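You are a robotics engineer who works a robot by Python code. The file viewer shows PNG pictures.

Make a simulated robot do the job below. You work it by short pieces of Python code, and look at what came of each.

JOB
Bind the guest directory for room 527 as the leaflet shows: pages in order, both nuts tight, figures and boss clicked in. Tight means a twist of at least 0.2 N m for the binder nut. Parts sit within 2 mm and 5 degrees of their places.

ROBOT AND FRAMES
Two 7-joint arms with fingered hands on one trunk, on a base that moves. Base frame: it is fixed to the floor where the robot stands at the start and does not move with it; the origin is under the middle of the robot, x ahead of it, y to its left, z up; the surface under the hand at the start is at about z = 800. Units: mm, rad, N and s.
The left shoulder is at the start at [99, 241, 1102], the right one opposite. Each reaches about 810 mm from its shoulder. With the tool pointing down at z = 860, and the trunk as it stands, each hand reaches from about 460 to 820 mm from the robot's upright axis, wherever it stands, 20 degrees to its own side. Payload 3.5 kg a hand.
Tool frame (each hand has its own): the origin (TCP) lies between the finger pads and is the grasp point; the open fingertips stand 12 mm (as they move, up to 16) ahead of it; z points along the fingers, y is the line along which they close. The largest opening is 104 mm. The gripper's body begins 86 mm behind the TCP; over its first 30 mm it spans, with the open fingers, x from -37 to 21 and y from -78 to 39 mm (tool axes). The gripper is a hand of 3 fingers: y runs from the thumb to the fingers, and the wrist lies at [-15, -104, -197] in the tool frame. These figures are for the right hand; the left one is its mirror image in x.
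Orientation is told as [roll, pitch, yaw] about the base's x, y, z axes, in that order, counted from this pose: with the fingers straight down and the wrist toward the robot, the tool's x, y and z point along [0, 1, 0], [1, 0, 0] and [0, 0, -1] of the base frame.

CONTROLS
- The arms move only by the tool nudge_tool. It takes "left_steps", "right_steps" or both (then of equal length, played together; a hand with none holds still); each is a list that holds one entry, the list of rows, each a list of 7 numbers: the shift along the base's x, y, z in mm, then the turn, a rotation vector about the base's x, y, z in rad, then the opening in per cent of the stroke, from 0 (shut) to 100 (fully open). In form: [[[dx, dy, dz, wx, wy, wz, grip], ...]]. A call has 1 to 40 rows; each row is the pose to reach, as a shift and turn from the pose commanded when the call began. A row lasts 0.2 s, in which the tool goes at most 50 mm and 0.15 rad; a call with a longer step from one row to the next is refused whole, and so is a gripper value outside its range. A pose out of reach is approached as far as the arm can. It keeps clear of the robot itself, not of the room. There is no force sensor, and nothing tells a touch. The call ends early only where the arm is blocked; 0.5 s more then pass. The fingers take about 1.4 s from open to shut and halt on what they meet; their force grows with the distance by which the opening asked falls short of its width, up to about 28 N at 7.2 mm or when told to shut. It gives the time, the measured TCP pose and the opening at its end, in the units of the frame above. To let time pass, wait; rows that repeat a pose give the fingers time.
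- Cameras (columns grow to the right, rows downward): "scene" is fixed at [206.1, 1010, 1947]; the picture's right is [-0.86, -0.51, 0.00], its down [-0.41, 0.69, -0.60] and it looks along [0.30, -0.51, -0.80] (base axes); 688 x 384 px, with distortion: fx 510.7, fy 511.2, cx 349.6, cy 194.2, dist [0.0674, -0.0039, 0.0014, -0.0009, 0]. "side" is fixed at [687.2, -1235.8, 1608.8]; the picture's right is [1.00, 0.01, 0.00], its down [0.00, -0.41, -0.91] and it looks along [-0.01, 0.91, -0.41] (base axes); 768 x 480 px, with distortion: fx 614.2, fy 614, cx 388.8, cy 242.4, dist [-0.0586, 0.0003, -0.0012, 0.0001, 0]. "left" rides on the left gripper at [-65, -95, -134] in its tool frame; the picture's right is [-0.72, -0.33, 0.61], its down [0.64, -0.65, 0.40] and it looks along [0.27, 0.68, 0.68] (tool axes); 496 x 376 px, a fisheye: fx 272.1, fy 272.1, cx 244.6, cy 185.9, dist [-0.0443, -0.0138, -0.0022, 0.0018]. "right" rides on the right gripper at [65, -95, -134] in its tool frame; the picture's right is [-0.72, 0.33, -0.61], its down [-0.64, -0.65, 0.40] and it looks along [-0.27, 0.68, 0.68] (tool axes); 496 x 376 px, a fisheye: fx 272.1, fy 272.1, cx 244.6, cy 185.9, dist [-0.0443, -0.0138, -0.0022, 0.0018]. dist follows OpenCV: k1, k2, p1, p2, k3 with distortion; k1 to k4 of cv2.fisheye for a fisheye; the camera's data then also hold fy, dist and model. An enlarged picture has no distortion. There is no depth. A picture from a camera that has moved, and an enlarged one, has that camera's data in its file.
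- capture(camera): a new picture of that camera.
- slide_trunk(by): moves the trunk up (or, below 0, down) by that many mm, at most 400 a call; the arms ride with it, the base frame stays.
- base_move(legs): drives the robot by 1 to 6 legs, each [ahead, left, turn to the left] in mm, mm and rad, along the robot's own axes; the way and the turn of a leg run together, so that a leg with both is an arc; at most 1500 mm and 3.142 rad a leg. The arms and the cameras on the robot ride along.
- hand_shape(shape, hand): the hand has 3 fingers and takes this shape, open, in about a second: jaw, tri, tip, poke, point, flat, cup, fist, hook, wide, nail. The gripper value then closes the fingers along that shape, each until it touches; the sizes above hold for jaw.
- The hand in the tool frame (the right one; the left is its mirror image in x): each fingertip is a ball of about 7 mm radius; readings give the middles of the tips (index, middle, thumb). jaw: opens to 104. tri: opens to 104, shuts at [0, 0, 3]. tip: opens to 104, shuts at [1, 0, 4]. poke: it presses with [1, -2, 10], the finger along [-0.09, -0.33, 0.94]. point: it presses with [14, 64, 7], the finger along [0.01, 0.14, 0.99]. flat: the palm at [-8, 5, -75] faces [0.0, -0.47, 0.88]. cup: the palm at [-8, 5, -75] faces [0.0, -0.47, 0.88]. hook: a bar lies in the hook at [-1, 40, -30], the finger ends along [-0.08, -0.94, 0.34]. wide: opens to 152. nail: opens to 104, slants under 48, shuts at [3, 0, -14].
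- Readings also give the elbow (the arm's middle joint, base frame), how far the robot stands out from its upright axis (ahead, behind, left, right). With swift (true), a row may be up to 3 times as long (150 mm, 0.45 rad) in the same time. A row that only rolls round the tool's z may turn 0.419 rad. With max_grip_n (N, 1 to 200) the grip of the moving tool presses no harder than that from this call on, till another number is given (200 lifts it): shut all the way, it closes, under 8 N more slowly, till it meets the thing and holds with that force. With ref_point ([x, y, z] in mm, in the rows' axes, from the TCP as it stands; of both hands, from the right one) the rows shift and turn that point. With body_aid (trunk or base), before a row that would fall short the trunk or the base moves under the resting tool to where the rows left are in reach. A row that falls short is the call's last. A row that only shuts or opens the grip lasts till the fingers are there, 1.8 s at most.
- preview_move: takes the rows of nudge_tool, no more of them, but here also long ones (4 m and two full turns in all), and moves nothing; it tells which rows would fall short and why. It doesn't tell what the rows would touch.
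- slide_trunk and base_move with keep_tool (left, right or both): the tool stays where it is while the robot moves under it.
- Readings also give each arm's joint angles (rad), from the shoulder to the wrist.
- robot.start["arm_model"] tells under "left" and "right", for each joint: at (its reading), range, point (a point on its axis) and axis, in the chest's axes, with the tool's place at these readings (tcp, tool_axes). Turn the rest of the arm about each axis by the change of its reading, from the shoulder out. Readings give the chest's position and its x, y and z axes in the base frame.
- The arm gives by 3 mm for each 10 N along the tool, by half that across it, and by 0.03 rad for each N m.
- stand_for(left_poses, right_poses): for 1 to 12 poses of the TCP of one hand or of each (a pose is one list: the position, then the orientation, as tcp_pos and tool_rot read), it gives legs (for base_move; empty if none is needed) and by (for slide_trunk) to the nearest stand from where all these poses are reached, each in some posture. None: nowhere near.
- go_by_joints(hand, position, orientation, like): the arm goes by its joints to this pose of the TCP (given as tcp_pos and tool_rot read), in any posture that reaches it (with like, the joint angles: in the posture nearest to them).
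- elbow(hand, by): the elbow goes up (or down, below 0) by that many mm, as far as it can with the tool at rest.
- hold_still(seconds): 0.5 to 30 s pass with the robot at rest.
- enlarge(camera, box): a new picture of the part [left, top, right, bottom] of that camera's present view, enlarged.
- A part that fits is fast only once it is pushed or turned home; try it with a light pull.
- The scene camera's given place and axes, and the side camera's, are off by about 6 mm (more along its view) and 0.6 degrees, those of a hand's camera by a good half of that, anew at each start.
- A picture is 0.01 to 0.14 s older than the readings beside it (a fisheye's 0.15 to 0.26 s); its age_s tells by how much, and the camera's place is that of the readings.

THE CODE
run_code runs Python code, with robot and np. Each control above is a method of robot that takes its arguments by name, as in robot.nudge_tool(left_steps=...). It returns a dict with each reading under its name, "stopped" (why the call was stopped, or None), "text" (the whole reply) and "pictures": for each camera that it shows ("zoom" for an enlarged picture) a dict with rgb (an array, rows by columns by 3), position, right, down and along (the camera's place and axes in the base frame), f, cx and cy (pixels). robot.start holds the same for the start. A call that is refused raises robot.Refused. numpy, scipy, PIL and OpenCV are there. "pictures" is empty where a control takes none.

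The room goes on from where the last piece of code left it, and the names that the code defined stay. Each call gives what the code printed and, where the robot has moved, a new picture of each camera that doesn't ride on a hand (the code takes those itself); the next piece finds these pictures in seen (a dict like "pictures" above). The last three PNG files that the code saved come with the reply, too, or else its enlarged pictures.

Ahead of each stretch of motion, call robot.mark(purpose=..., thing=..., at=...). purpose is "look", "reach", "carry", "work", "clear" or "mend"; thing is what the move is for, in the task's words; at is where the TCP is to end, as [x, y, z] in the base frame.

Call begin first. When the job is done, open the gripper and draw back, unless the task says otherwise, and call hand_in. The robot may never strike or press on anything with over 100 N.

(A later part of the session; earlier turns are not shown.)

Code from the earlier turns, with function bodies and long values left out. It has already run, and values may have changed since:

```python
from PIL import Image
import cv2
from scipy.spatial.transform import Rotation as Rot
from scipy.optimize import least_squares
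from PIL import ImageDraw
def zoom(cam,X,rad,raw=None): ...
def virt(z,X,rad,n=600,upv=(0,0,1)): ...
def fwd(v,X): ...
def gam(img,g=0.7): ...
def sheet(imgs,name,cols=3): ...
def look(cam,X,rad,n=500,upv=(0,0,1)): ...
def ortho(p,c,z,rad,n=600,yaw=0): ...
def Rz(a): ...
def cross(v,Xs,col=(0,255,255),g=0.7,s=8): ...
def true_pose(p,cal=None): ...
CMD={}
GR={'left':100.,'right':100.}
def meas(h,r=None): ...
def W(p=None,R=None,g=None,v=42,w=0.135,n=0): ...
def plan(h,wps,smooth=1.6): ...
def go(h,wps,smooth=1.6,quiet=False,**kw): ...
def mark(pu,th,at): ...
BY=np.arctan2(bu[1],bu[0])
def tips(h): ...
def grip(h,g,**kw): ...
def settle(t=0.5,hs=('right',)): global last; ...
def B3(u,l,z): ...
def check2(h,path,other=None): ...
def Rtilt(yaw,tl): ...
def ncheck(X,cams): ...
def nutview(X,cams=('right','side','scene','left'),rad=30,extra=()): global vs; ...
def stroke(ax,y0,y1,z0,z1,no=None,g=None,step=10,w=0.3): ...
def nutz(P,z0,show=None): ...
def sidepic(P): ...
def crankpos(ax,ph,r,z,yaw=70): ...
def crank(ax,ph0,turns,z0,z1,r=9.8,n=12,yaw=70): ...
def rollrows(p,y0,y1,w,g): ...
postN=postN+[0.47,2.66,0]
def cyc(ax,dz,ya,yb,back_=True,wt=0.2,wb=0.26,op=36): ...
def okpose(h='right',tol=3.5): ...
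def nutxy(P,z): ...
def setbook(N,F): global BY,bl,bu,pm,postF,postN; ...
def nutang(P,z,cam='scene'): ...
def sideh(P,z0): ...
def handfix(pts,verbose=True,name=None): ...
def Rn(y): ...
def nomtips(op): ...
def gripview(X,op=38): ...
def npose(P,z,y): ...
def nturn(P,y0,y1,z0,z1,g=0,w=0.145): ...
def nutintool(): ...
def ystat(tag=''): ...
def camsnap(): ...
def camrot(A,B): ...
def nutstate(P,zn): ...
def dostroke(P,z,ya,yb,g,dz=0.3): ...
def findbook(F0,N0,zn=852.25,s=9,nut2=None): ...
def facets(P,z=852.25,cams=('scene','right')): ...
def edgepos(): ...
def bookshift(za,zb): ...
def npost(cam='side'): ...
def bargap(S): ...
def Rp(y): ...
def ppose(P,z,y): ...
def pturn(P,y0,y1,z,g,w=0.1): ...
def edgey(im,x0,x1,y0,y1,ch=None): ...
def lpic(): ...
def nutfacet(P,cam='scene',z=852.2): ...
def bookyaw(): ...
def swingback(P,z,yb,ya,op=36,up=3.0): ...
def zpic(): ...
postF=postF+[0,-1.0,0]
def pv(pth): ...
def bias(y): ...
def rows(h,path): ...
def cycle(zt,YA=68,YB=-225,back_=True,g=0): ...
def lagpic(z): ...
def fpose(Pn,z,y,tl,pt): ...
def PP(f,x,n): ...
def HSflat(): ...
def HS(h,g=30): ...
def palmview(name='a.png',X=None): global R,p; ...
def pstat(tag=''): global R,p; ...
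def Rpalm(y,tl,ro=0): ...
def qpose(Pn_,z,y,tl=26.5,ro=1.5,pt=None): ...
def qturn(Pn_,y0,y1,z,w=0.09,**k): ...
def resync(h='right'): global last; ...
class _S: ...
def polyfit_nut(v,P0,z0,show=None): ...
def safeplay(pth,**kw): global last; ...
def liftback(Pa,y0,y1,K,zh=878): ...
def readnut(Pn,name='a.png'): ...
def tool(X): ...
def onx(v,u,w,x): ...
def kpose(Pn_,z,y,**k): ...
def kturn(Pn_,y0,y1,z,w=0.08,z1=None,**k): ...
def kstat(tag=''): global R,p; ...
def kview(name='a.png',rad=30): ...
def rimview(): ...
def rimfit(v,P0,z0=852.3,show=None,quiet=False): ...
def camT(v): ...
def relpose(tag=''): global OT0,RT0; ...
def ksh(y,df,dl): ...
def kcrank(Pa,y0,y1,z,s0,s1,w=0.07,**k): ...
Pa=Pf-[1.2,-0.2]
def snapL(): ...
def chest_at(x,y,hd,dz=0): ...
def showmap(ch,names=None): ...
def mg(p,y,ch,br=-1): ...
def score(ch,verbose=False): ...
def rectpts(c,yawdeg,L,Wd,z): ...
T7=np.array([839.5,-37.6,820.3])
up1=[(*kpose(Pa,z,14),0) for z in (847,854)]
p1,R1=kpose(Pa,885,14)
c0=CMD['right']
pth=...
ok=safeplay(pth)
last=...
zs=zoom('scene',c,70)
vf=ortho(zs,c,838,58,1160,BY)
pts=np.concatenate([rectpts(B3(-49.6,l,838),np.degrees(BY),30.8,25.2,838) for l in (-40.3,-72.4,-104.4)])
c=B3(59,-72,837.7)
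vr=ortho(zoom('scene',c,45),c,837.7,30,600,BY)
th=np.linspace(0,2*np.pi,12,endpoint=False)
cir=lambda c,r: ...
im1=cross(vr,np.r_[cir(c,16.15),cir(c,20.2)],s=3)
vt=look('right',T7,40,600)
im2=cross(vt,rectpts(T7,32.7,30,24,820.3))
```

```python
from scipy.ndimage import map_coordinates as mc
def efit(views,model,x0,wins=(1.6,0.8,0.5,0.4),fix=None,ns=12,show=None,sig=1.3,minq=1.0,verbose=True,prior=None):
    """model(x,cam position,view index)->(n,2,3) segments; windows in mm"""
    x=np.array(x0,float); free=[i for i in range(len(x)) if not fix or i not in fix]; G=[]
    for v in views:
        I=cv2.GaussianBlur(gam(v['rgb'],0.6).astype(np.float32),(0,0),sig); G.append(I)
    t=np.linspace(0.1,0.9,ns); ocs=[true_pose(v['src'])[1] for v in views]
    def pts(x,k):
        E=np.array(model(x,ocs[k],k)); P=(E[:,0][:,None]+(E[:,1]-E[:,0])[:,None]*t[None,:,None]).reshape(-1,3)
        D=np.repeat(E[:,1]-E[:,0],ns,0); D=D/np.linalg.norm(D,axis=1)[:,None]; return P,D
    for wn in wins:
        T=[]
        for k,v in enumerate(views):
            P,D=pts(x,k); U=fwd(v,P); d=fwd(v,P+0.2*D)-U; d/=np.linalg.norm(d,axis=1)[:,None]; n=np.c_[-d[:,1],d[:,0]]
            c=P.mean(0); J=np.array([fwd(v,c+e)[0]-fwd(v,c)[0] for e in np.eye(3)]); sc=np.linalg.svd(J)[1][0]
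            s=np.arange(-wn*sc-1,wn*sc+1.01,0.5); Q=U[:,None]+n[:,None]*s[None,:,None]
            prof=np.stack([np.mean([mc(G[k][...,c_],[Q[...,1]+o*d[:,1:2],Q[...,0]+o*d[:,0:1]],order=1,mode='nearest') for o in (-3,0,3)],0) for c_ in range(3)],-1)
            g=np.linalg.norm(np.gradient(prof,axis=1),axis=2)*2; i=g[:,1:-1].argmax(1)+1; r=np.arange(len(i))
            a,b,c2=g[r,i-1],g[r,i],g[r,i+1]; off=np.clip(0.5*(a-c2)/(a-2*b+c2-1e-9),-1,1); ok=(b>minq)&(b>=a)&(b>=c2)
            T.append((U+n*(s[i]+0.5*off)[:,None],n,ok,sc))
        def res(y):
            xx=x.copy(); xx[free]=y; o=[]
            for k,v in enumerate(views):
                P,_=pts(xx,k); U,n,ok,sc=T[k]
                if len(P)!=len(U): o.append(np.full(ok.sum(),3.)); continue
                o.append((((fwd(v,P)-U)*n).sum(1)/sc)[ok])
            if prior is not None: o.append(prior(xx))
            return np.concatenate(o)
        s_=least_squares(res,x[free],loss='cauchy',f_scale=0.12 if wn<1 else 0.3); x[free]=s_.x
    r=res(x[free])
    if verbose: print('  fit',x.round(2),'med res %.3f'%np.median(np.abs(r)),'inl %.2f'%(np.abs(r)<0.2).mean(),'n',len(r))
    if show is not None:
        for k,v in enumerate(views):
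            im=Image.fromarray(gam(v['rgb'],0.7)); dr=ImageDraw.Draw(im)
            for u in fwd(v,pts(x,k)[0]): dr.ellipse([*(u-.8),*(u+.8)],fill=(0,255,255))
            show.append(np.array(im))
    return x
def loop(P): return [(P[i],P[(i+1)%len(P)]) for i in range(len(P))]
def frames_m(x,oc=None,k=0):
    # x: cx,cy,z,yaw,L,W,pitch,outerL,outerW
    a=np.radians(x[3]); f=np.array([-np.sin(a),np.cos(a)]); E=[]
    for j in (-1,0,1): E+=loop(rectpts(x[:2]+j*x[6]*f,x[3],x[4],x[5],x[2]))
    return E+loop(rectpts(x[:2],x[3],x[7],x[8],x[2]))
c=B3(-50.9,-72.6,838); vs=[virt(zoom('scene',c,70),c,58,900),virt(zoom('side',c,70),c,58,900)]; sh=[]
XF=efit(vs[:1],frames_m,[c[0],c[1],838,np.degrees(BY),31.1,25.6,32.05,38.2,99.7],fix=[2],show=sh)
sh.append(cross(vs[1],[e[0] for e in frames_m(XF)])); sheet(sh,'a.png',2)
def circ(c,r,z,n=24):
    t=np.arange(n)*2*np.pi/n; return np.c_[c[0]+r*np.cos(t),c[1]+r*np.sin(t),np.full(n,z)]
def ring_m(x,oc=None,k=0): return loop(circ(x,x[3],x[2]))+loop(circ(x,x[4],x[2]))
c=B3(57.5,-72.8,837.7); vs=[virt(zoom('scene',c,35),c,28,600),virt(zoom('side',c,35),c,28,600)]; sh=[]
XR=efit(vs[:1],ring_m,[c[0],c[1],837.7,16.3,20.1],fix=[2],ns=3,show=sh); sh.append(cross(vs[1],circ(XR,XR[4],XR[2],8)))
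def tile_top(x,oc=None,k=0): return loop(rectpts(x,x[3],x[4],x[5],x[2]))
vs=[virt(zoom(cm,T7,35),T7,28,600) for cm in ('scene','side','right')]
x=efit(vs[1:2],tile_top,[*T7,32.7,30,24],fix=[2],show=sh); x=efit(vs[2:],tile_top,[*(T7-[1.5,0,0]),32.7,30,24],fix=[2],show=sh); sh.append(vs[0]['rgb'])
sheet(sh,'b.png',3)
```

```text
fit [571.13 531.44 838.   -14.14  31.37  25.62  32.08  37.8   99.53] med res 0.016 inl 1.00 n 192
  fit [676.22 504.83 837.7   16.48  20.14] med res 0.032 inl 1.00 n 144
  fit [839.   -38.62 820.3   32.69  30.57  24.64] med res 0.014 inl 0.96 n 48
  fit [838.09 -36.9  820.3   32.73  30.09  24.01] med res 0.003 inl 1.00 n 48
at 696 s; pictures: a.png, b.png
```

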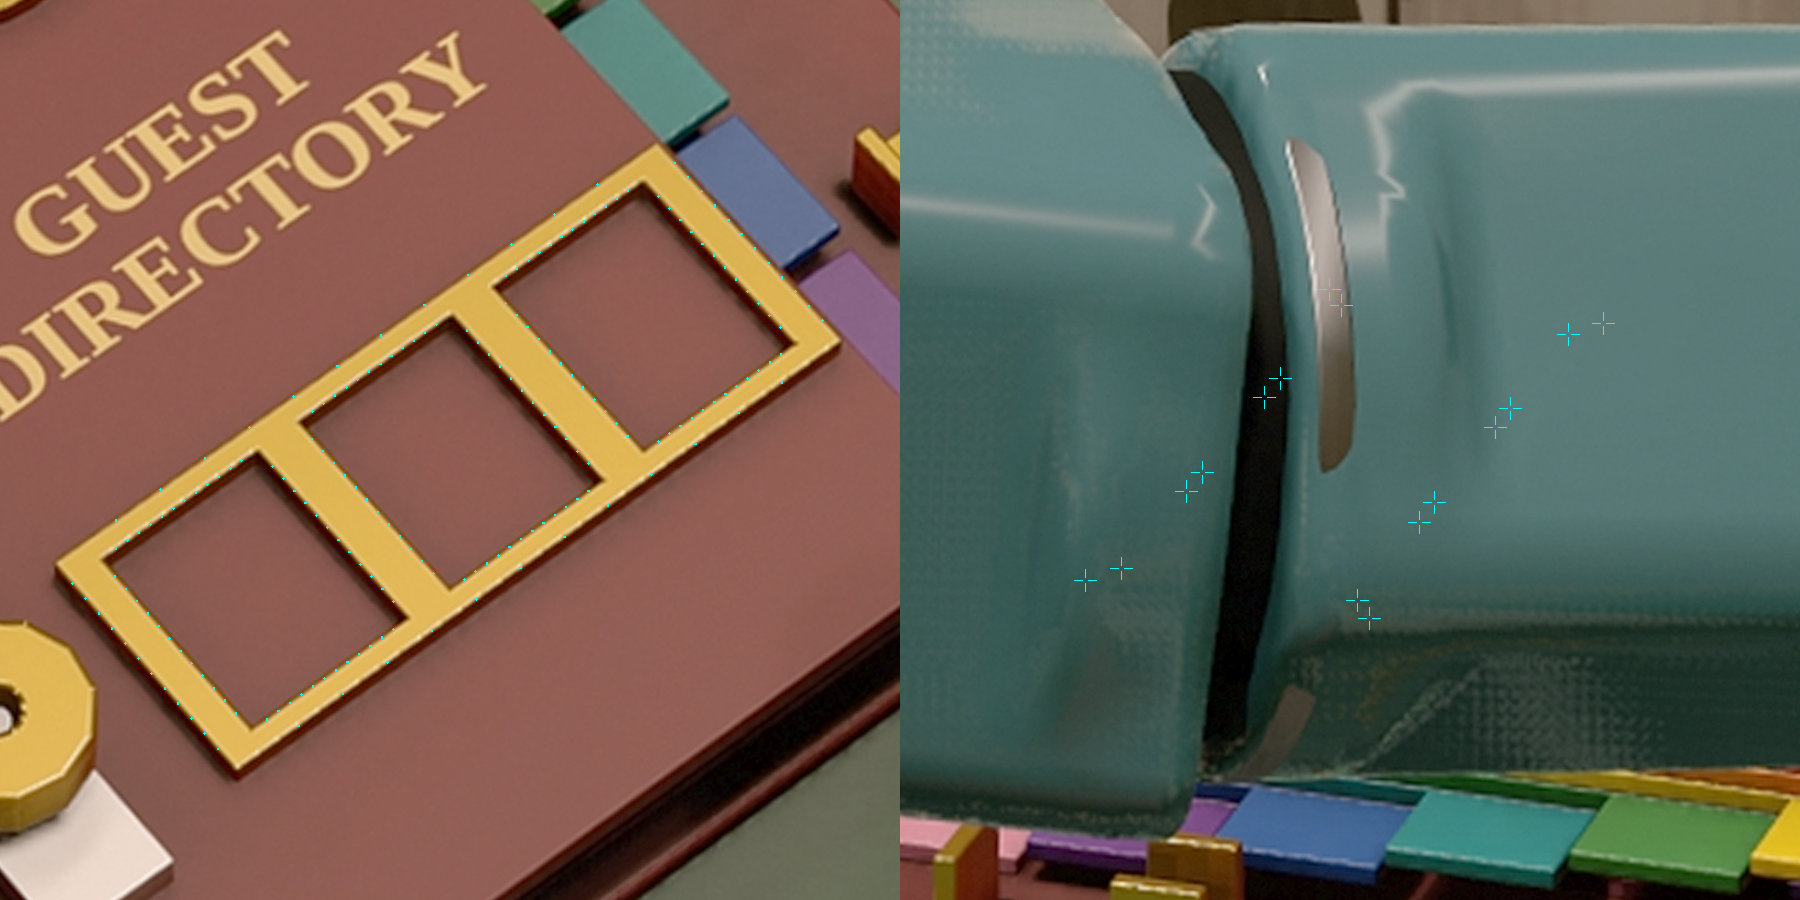

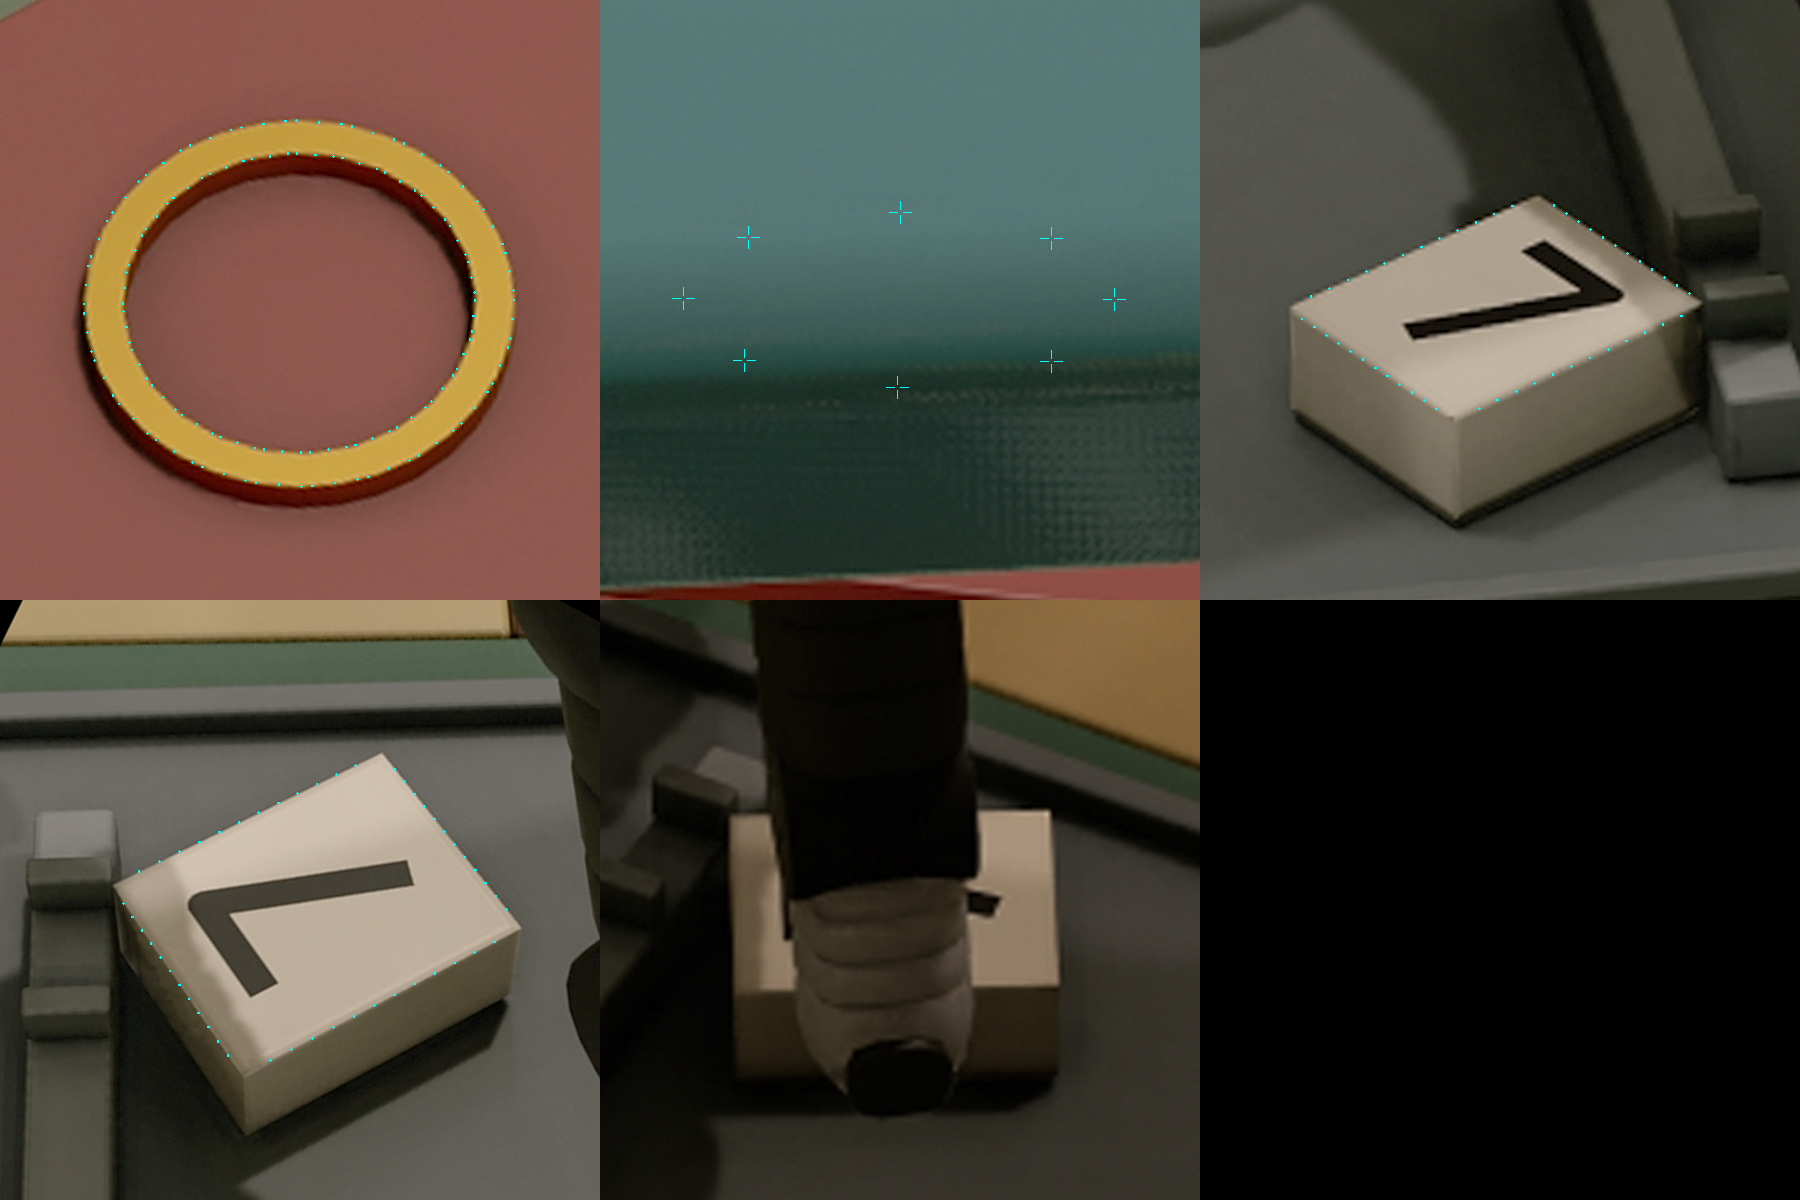

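```python
T7=np.array([839.3,-37.9,820.3]); e7=np.array([np.cos(np.radians(32.7)),np.sin(np.radians(32.7)),0]); y7=np.array([e7[1],-e7[0],0])
R7=Rtilt(-57.3,2.5); g7=T7+1.0*e7-1.75*y7-[2.2,0,0]
mark('reach','figure 7',np.r_[g7[:2],821])
go('right',[W(np.r_[g7[:2],837],R7,g=33,n=5)],quiet=True,max_grip_n=6); settle(0.5)
Tp=tips('right')[[0,2]]; print(Tp)
c=T7+[0,0,8]
sheet([cross(look(cm,c,38,600),np.r_[Tp,rectpts(T7,32.7,30,24,820.3)]) for cm in ('side','scene','right')],'a.png',3)
x=efit([look('right',T7,28,600)],tile_top,[*(T7-[1,-1,0]),32.7,30,24],fix=[2,4,5]); p,R=meas('right'); print('tile in tool',(x[:3]-p)@R)
```

```text
right t=698.8 tcp [838.5 -34.6 838. ] err [1.5  1.29 1.  ] rot err mrad [ 1.31 -2.72 -1.79] w 32.6 
   q [ 1.48  1.45 -1.46  1.38  0.87 -1.28  1.54] elbow [499.4, -18.2, 1086.7] tips [[1.0, 23.9, 3.5], [-9.5, -3.9, -47.0], [-0.2, -24.3, 2.8]] stopped None
[[852.29 -54.3  835.56]
 [825.33 -14.35 834.13]]
  fit [837.95 -36.42 820.3   32.63  30.    24.  ] med res 0.245 inl 0.45 n 40
tile in tool [-1.5   0.46 17.73]
at 699 s; pictures: scene, side, a.png
```

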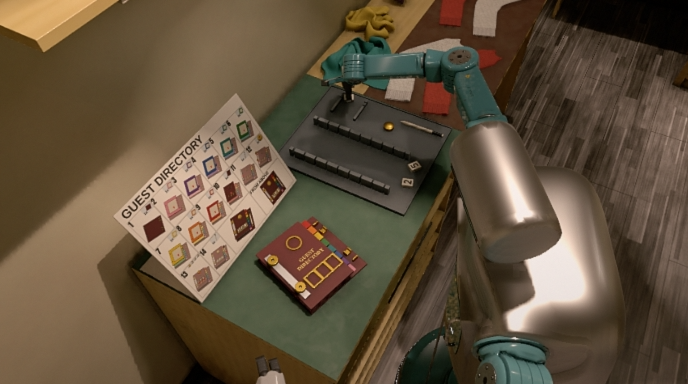

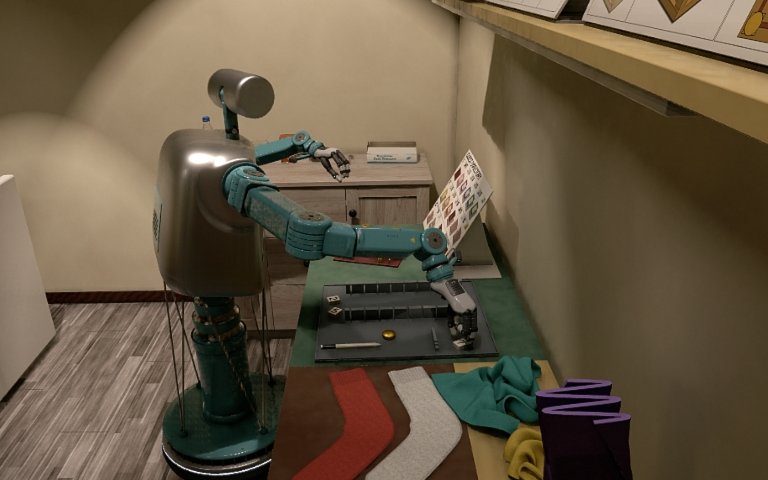

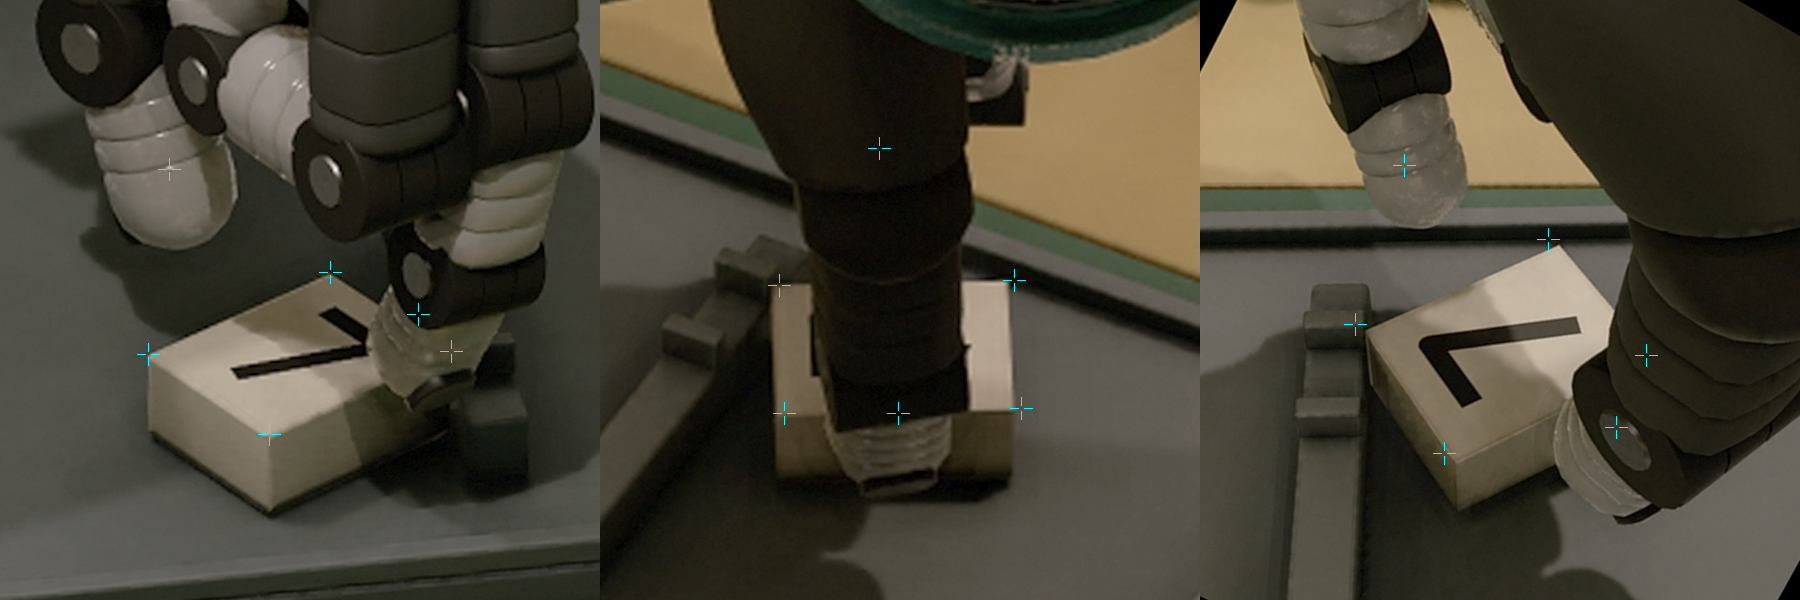

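```python
g7b=g7-1.0*e7-0.8*y7
go('right',[W(np.r_[g7b[:2],822],v=7)],smooth=1.0,quiet=True); grip('right',0,max_grip_n=6,quiet=True); settle(0.5)
Tp=tips('right')[[0,2]]; c=T7+[0,0,-2]
sheet([cross(look(cm,c,38,600),np.r_[Tp,rectpts(T7,32.7,30,24,820.3)]) for cm in ('side','scene','right')],'a.png',3)
```

```text
right t=701.8 tcp [838.  -34.9 822.6] err [2.28 0.85 0.6 ] rot err mrad [ 1.31 -2.72 -1.79] w 17.1 
   q [ 1.45  1.44 -1.47  1.37  0.86 -1.25  1.57] elbow [500.7, -16.0, 1081.7] tips [[-0.2, 16.2, 4.0], [-9.2, -2.9, -55.1], [0.3, -18.2, 3.0]] stopped None
at 702 s; pictures: scene, side, a.png
```

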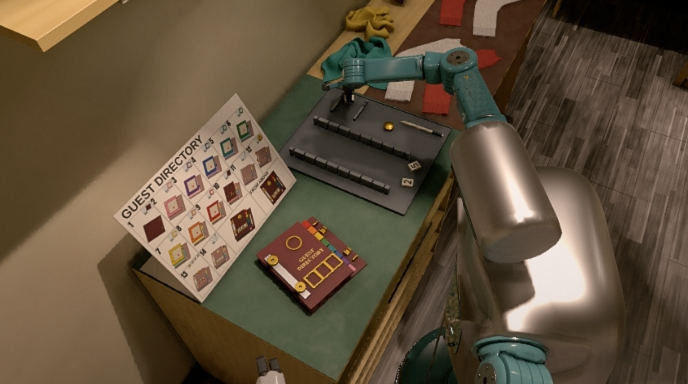

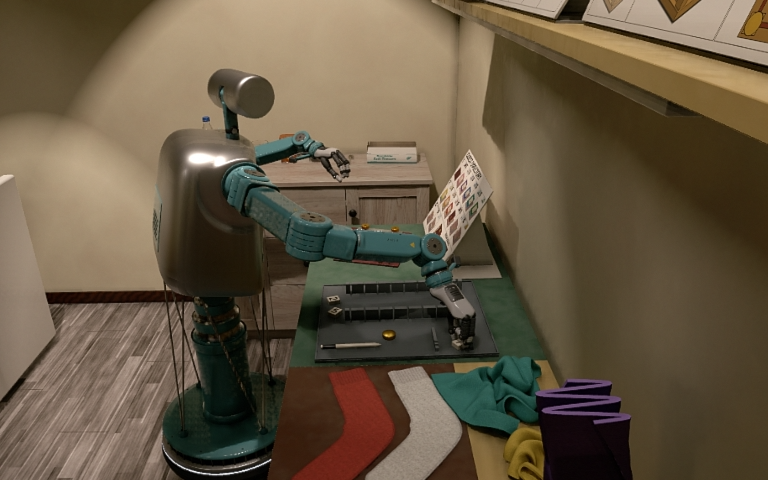

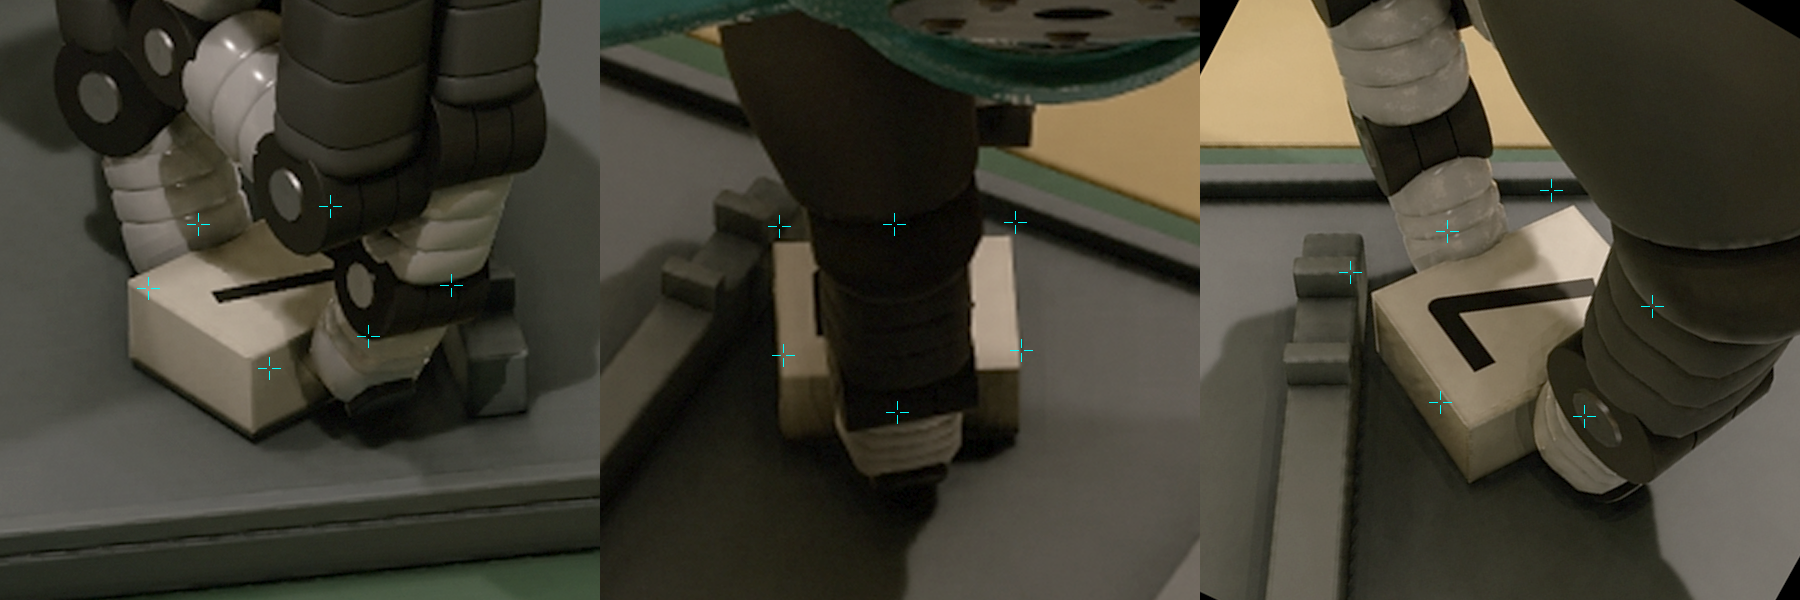

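```python
def Rtile(x): return Rot.from_rotvec(np.radians([x[4],x[5],0])).as_matrix()@Rz(np.radians(x[3]))
def box_edges(c,R,oc,L=30,Wd=24,H=12,only=None):
    """c = middle of the top face"""
    sg=((1,1),(1,-1),(-1,-1),(-1,1)); top=np.array([c+R@[a*L/2,b*Wd/2,0] for a,b in sg]); bot=top-H*R[:,2]
    nr=[R[:,0],-R[:,1],-R[:,0],R[:,1]]; vis=[(oc-top[i])@nr[i]>0.05*np.linalg.norm(oc-top[i]) for i in range(4)]
    E=loop(top)
    if only=='top': return E
    for i in range(4):
        if vis[i] and only!='nobot': E.append((bot[i],bot[(i+1)%4]))
        if vis[i] or vis[i-1]: E.append((top[i],top[i]-(H if only!='nobot' else 7)*R[:,2]))
    return E
def tile_m(x,oc,k=0): return box_edges(np.array(x[:3]),Rtile(x),oc)
def coarse(v,model,x0,rng=3.0,step=0.3,dyaw=(0,),axes_=None):
    I=cv2.GaussianBlur(gam(v['rgb'],0.6).astype(np.float32),(0,0),2.0); gx=np.gradient(I,axis=1); gy=np.gradient(I,axis=0); oc=true_pose(v['src'])[1]; t=np.linspace(.1,.9,10); bst=(-1,None)
    for dy in dyaw:
        x=np.array(x0,float)
        if dy: x[3]+=dy
        E=np.array(model(x,oc,0)); A=fwd(v,E[:,0]); B=fwd(v,E[:,1]); d=B-A; n=np.c_[-d[:,1],d[:,0]]/np.linalg.norm(d,axis=1)[:,None]
        U=(A[:,None]+d[:,None]*t[None,:,None]).reshape(-1,2); n=np.repeat(n,len(t),0)
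        J=np.array([fwd(v,x[:3]+e)[0]-fwd(v,x[:3])[0] for e in np.eye(3)[:2]])
        g=np.arange(-rng,rng+1e-6,step); D=np.array(np.meshgrid(g,g)).reshape(2,-1).T; Q=U[None]+(D@J)[:,None]
        s=np.sqrt(sum((mc(gx[...,c],[Q[...,1],Q[...,0]],order=1)*n[:,0]+mc(gy[...,c],[Q[...,1],Q[...,0]],order=1)*n[:,1])**2 for c in range(3))); s=(s/(s+3)).mean(1)
        if s.max()>bst[0]: x[:2]+=D[s.argmax()]; bst=(s.max(),x)
    return bst[1]
def tilefit(cam,x0,rng=3.0,fix=None,sh=None,model=None,dyaw=(-3,0,3),rad=28,**k):
    model=model or tile_m; v=look(cam,np.array(x0[:3])-[0,0,4],rad,700); x=coarse(v,model,x0,rng,dyaw=dyaw)
    x=efit([v],model,x,wins=(0.9,0.5,0.35,0.3),fix=fix,show=sh,**k); return x,v
sh=[]; x0=[837.3,-36,820.3,32.7,0,0]
xs,_=tilefit('side',x0,fix=[2],sh=sh); xr,_=tilefit('right',[835.6,-34,820.3,32.7,0,0],sh=sh); sheet(sh,'a.png',2)
p,R=meas('right'); print('tile top in tool',(xr[:3]-p)@R)
```

```text
fit [836.9  -36.63 820.3   33.62  -1.9    0.49] med res 0.052 inl 0.84 n 74
  fit [836.36 -35.72 819.2   34.15  -3.9   -0.64] med res 0.035 inl 0.93 n 83
tile top in tool [-1.83 -0.34  3.38]
at 702 s; pictures: a.png
```

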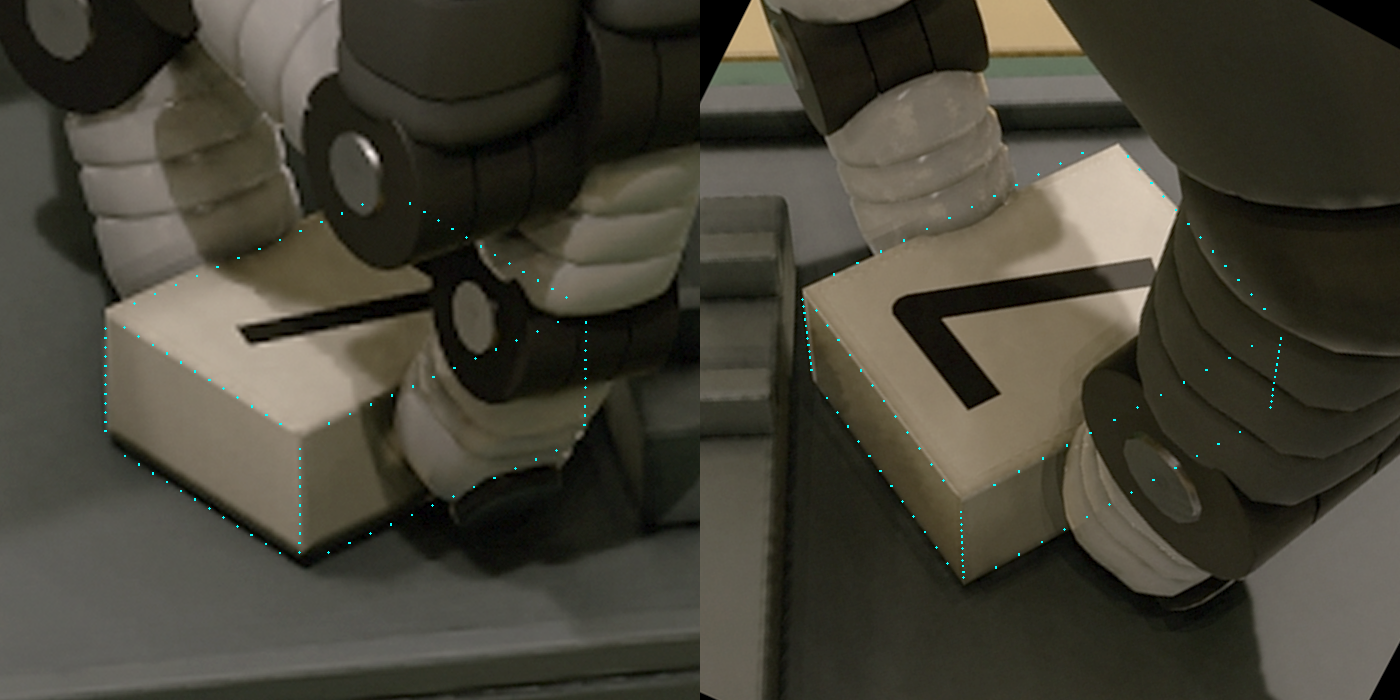

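```python
fdir=np.array([-np.sin(np.radians(XF[3])),np.cos(np.radians(XF[3])),0]); udir=np.array([fdir[1],-fdir[0],0])
F7=np.r_[XF[:2],838]-32.05*fdir; F2=np.r_[XF[:2],838]; F5=F2+32.05*fdir
p,R=meas('right'); tin=(xr[:3]-p)@R
Rp=Rtilt(-105.2,2.5); ph=np.r_[F7[:2],860]-Rp@tin-[1,0,0]
c=CMD['right'][0]
pth=plan('right',[W(c+[-1,1,14],v=9),W(c+[-12,15,60],Rtilt(-62,2.5),v=30),W((700,230,895),Rtilt(-100,2.5)),W(ph+[8,-20,22],Rp),W(ph,Rp,v=16)])
print(len(pth),ph,pv(pth)); check2('right',pth,[(*CMD['left'],14)])
```

```text
21 [564.02 499.69 863.4 ] right hand would fall short: row 13, 14, 15, 16, 17, 18, 19, 20, 21 (row 13: joint 3, 7 at its end (1 is at the shoulder); short by 21.0 mm and 0.017 rad; another posture of the arm reaches the last pose; with body_aid the robot looks for a place from which th
leaflet   209  209  208  201  180  153  130  112  101   97  103  114  127  140  153  166  179  189  192  190  189
zmin      814  822  840  862  873  875  876  878  880  882  883  883  882  880  879  878  876  873  865  856  853
other     723  722  717  704  673  633  593  555  517  481  446  409  370  332  289  249  211  178  156  144  139
ikerr       0    0    0    0    0    0    0   19   39   23    5   24   52   42   69   75   75   75   79   84   86
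marg       75   72   65   53   38   22    8    0    0    0    0    0    0    0    0    0    0    0    0    0    0
q end [ 2.41 -0.3  -2.57  1.48  2.73 -1.42  3.  ] elbow [ 497.  422. 1246.]
at 702 s; pictures: scene, side
```

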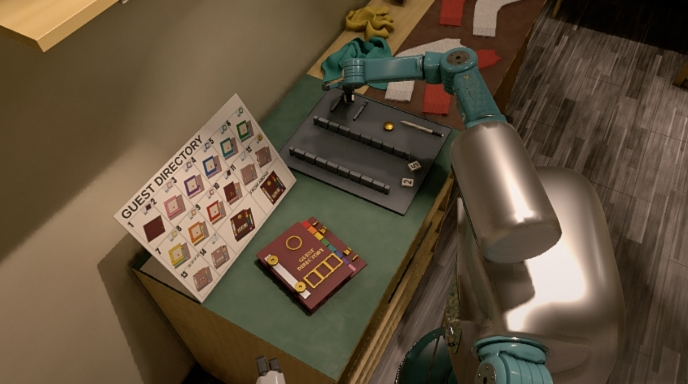

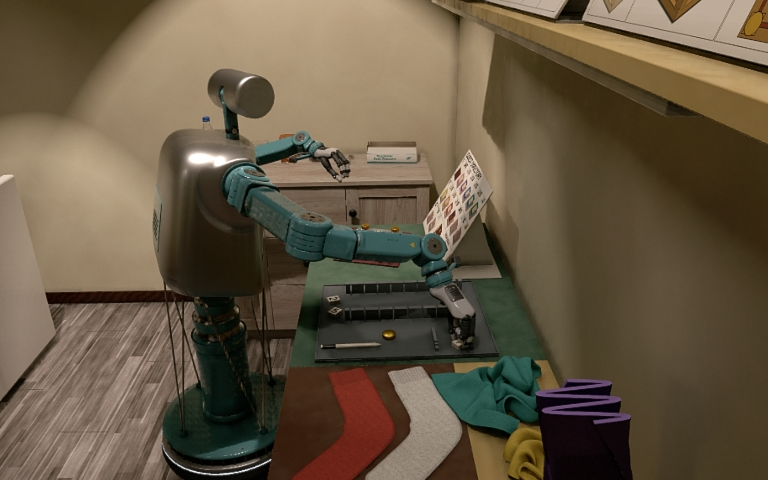

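```python
def RT(y): return Rtilt(y,2.5)
def carry7(z=895):
    return plan('right',[W(c+[-1,1,14],v=9),W(c+[-25,15,55],RT(-45),v=30,w=0.145),W((745,30,z),RT(15),w=0.145),W((680,160,z),RT(90),w=0.145),W((625,330,z),RT(165),w=0.145),W(ph+[6,-25,22],RT(240),w=0.145),W(ph,Rp,v=16,w=0.12)])
pth=carry7(); print(len(pth),pv(pth)); check2('right',pth,[(*CMD['left'],14)])
print(robot.preview_move(right_steps=[rows('right',pth)[1::2]+rows('right',pth)[-1:]])['text'][:300])
```

```text
42 every row is in reach
leaflet   209  210  212  221  234  248  264  281  293  285  277  266  253  242  232  224  211  201  192  187  182  176  173  172  171  171  167  153  145  145  148  153  155  154  155  158  163  171  178  183  187  189
zmin      814  823  840  860  868  871  873  876  878  881  883  884  884  884  884  884  884  884  884  884  884  884  884  884  884  884  884  884  884  884  883  882  881  880  879  878  877  876  872  864  856  853
other     723  722  720  711  699  691  687  686  687  692  698  703  705  709  700  682  664  648  631  616  599  578  556  535  514  495  476  458  441  426  411  394  372  345  317  285  255  225  198  174  155  149
ikerr       0    0    0    0    0    0    0    0    0    0    0    0    0    0    0    0    0    0    0    0    0    0    0    0    0    0    0    0    0    0    0    0    0    0    0    0    0    0    0    0    0    0
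marg       75   73   73   76   82   76   72   70   68   65   63   62   63   64   66   68   71   70   67   65   63   63   63   58   53   47   41   35   30   25   21   17   13   10    8    6    4    3    3    3    4    5
q end [ 1.88  0.13 -1.84  1.47  1.98 -1.95 -2.68] elbow [ 597.  341. 1120.]
every row is in reach
right fingertips at the last pose, as now bent (base frame): [[561.0, 484.0, 860.0], [557.0, 507.0, 918.0], [569.0, 517.0, 859.0]]
at 702 s; pictures: scene, side
```

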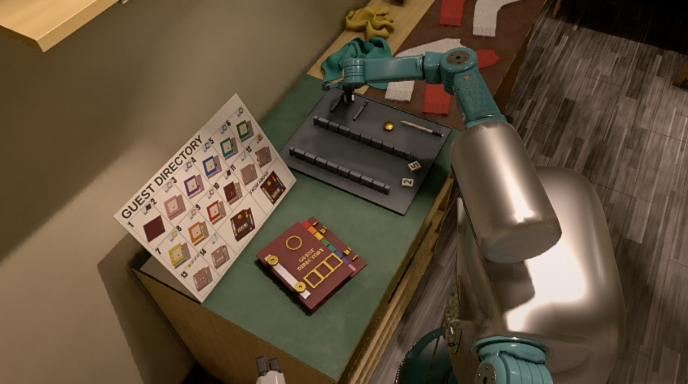

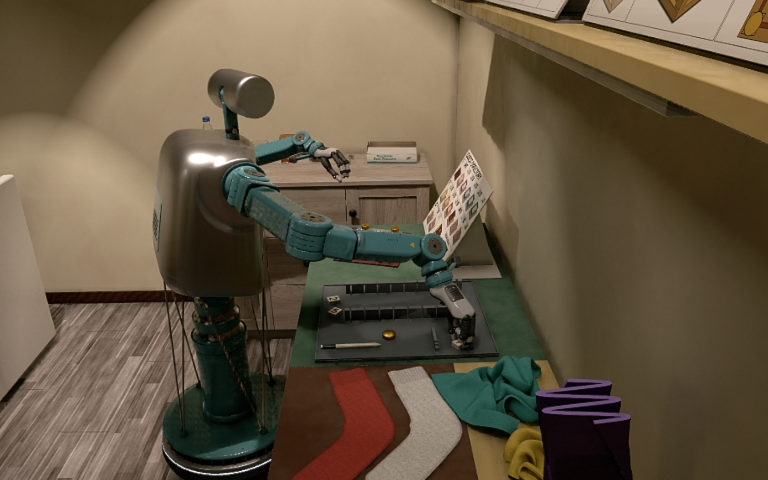

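```python
mark('carry','figure 7',np.r_[ph[:2],850])
ok=safeplay(pth[:3]); print(last['right_grip_width'])
if ok and last['right_grip_width']>12:
    ok=safeplay(pth[3:]); settle(0.6); okpose()
p,R=meas('right'); c=p+R@tin
sheet([gam(look(cm,c-[0,0,12],45,600)['rgb']) for cm in ('side','scene','right','left')],'a.png',2)
```

```text
17.1
right t=711.6 tcp [564.4 499.5 863.8] err [ 0.38 -0.19  0.4 ] rot err mrad [-0.62 -0.87 -0.87] w 17.0 
   q [ 1.94  0.12 -1.9   1.47  2.03 -1.91 -2.7 ] elbow [595.1, 345.2, 1134.6] tips [[-0.2, 16.2, 4.0], [-7.0, -1.9, -58.7], [0.3, -18.2, 3.0]] stopped None
at 712 s; pictures: scene, side, a.png
```

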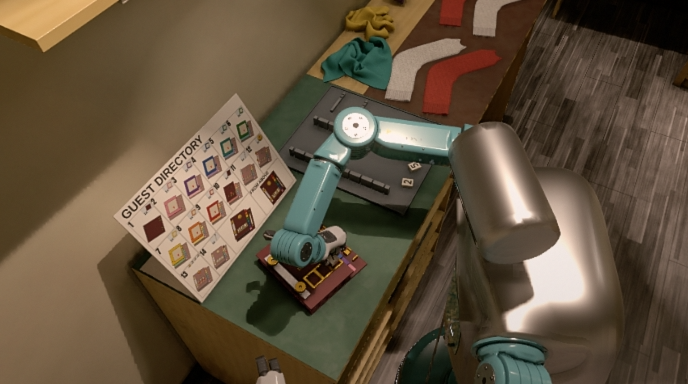

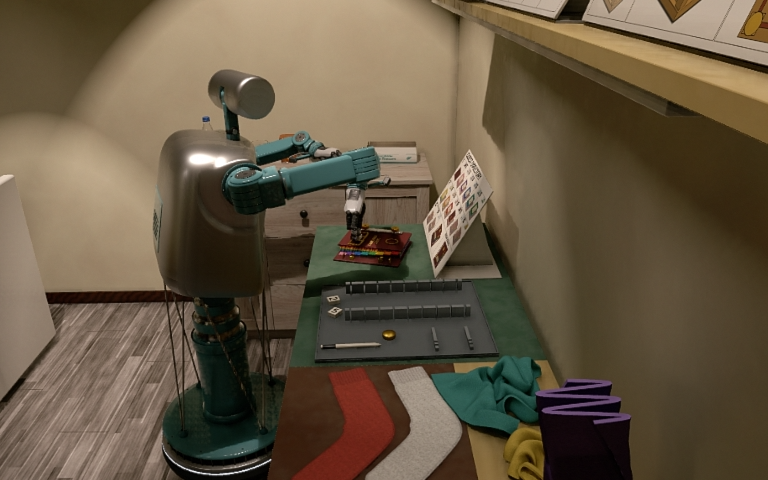

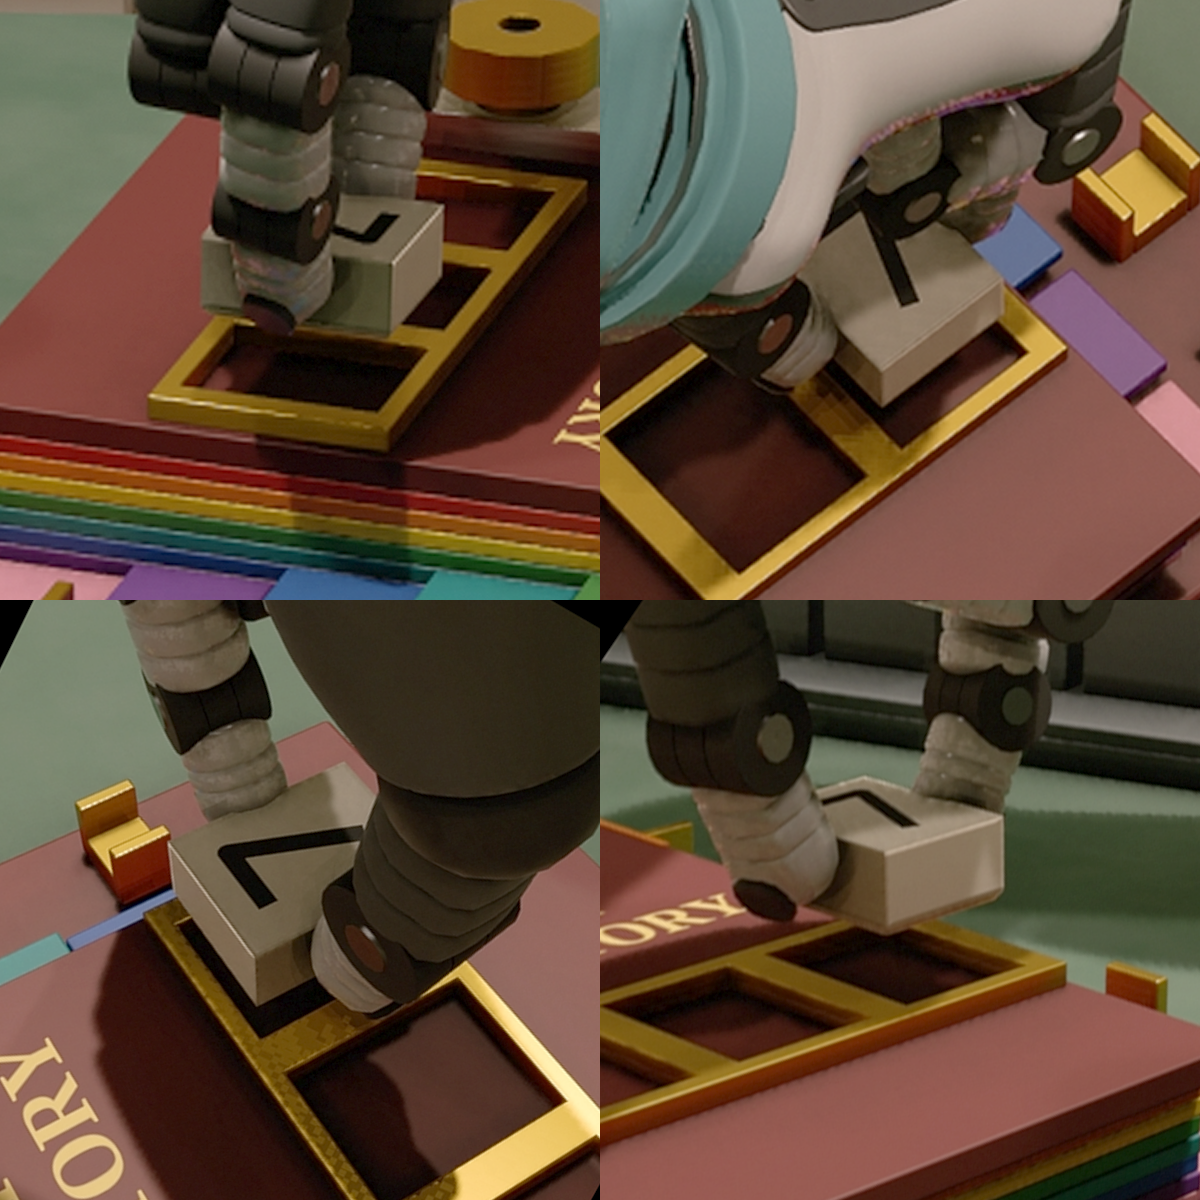

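```python
FS=[31.3,25.55,32.03,37.9,99.5]
def relfit(x0,cams=('side','scene','right','left'),rad=42,model=None,ref=None,xref=None,fix=None,name='a.png',rng=2.4,refrng=3.5,ctr=None,n=800):
    model=model or tile_m; ref=ref or frames_m; xref=np.r_[XF[:4],FS] if xref is None else xref
    ctr=np.array(x0[:3])-[0,0,10] if ctr is None else ctr
    vs=[look(cm,ctr,rad,n) for cm in cams]; ds=[]; sh=[]
    for cm,v in zip(cams,vs):
        x=coarse(v,ref,xref,refrng,0.25); x=efit([v],ref,x,wins=(0.7,0.45,0.3),fix=list(range(2 if cm!='right' else 3,len(xref))) if cm!='right' else list(range(3,len(xref))),show=sh,verbose=False,ns=12 if ref is frames_m else 3)
        d=x[:3]-xref[:3]
        if cm!='right':
            r=xref[:3]-true_pose(v['src'])[1]; r/=np.linalg.norm(r); d=d-r*(d@r)
        ds.append(d); print('  ',cm,'offset',d.round(2))
    m2=lambda x,oc,k: [(a+ds[k],b+ds[k]) for a,b in model(x,oc,k)]
    # start: per-camera coarse search, then the rays are crossed
    obs=[]
    for k,v in enumerate(vs):
        x=coarse(v,lambda x,oc,_:m2(x,oc,k),x0,rng,0.3); o=true_pose(v['src'])[1]-ds[k]; r=x[:3]-o; obs.append((o,r/np.linalg.norm(r)))
    A=sum(np.eye(3)-np.outer(r,r) for o,r in obs); b=sum((np.eye(3)-np.outer(r,r))@o for o,r in obs); x=np.array(x0,float); x[:3]=np.linalg.solve(A+0.01*np.eye(3),b+0.01*x[:3])
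    s2=[]; x=efit(vs,m2,x,wins=(1.0,0.6,0.4,0.3),fix=fix,show=s2,ns=12 if model is tile_m else 4)
    sheet([np.where((a==[0,255,255]).all(2,keepdims=True),np.uint8([255,0,255]),b) for a,b in zip(sh,s2)],name,2); return x
def rep(x,F):
    d=x[:3]-F; t=Rtile(x)[:,2]; print('rel frame: du %.2f dl %.2f bottom above frame top %.2f  dyaw %.2f  lean u %.1f l %.1f'%(d@udir,d@fdir,d[2]-12,(x[3]-XF[3]+180)%360-180,np.degrees(t@udir),np.degrees(t@fdir)))
xt=relfit([c[0],c[1],c[2],-14,-2,1]); rep(xt,F7)
```

```text
side offset [ 0.17 -0.23 -0.55]
   scene offset [ 0.02  0.05 -0.01]
   right offset [-1.52 -0.4   0.44]
   left offset [ 0.21 -0.32  1.02]
  fit [564.88 501.47 860.56 -12.46  -2.49   1.24] med res 0.131 inl 0.69 n 189
rel frame: du 1.27 dl 1.46 bottom above frame top 10.56  dyaw 1.68  lean u 0.6 l 2.7
at 712 s; pictures: a.png
```

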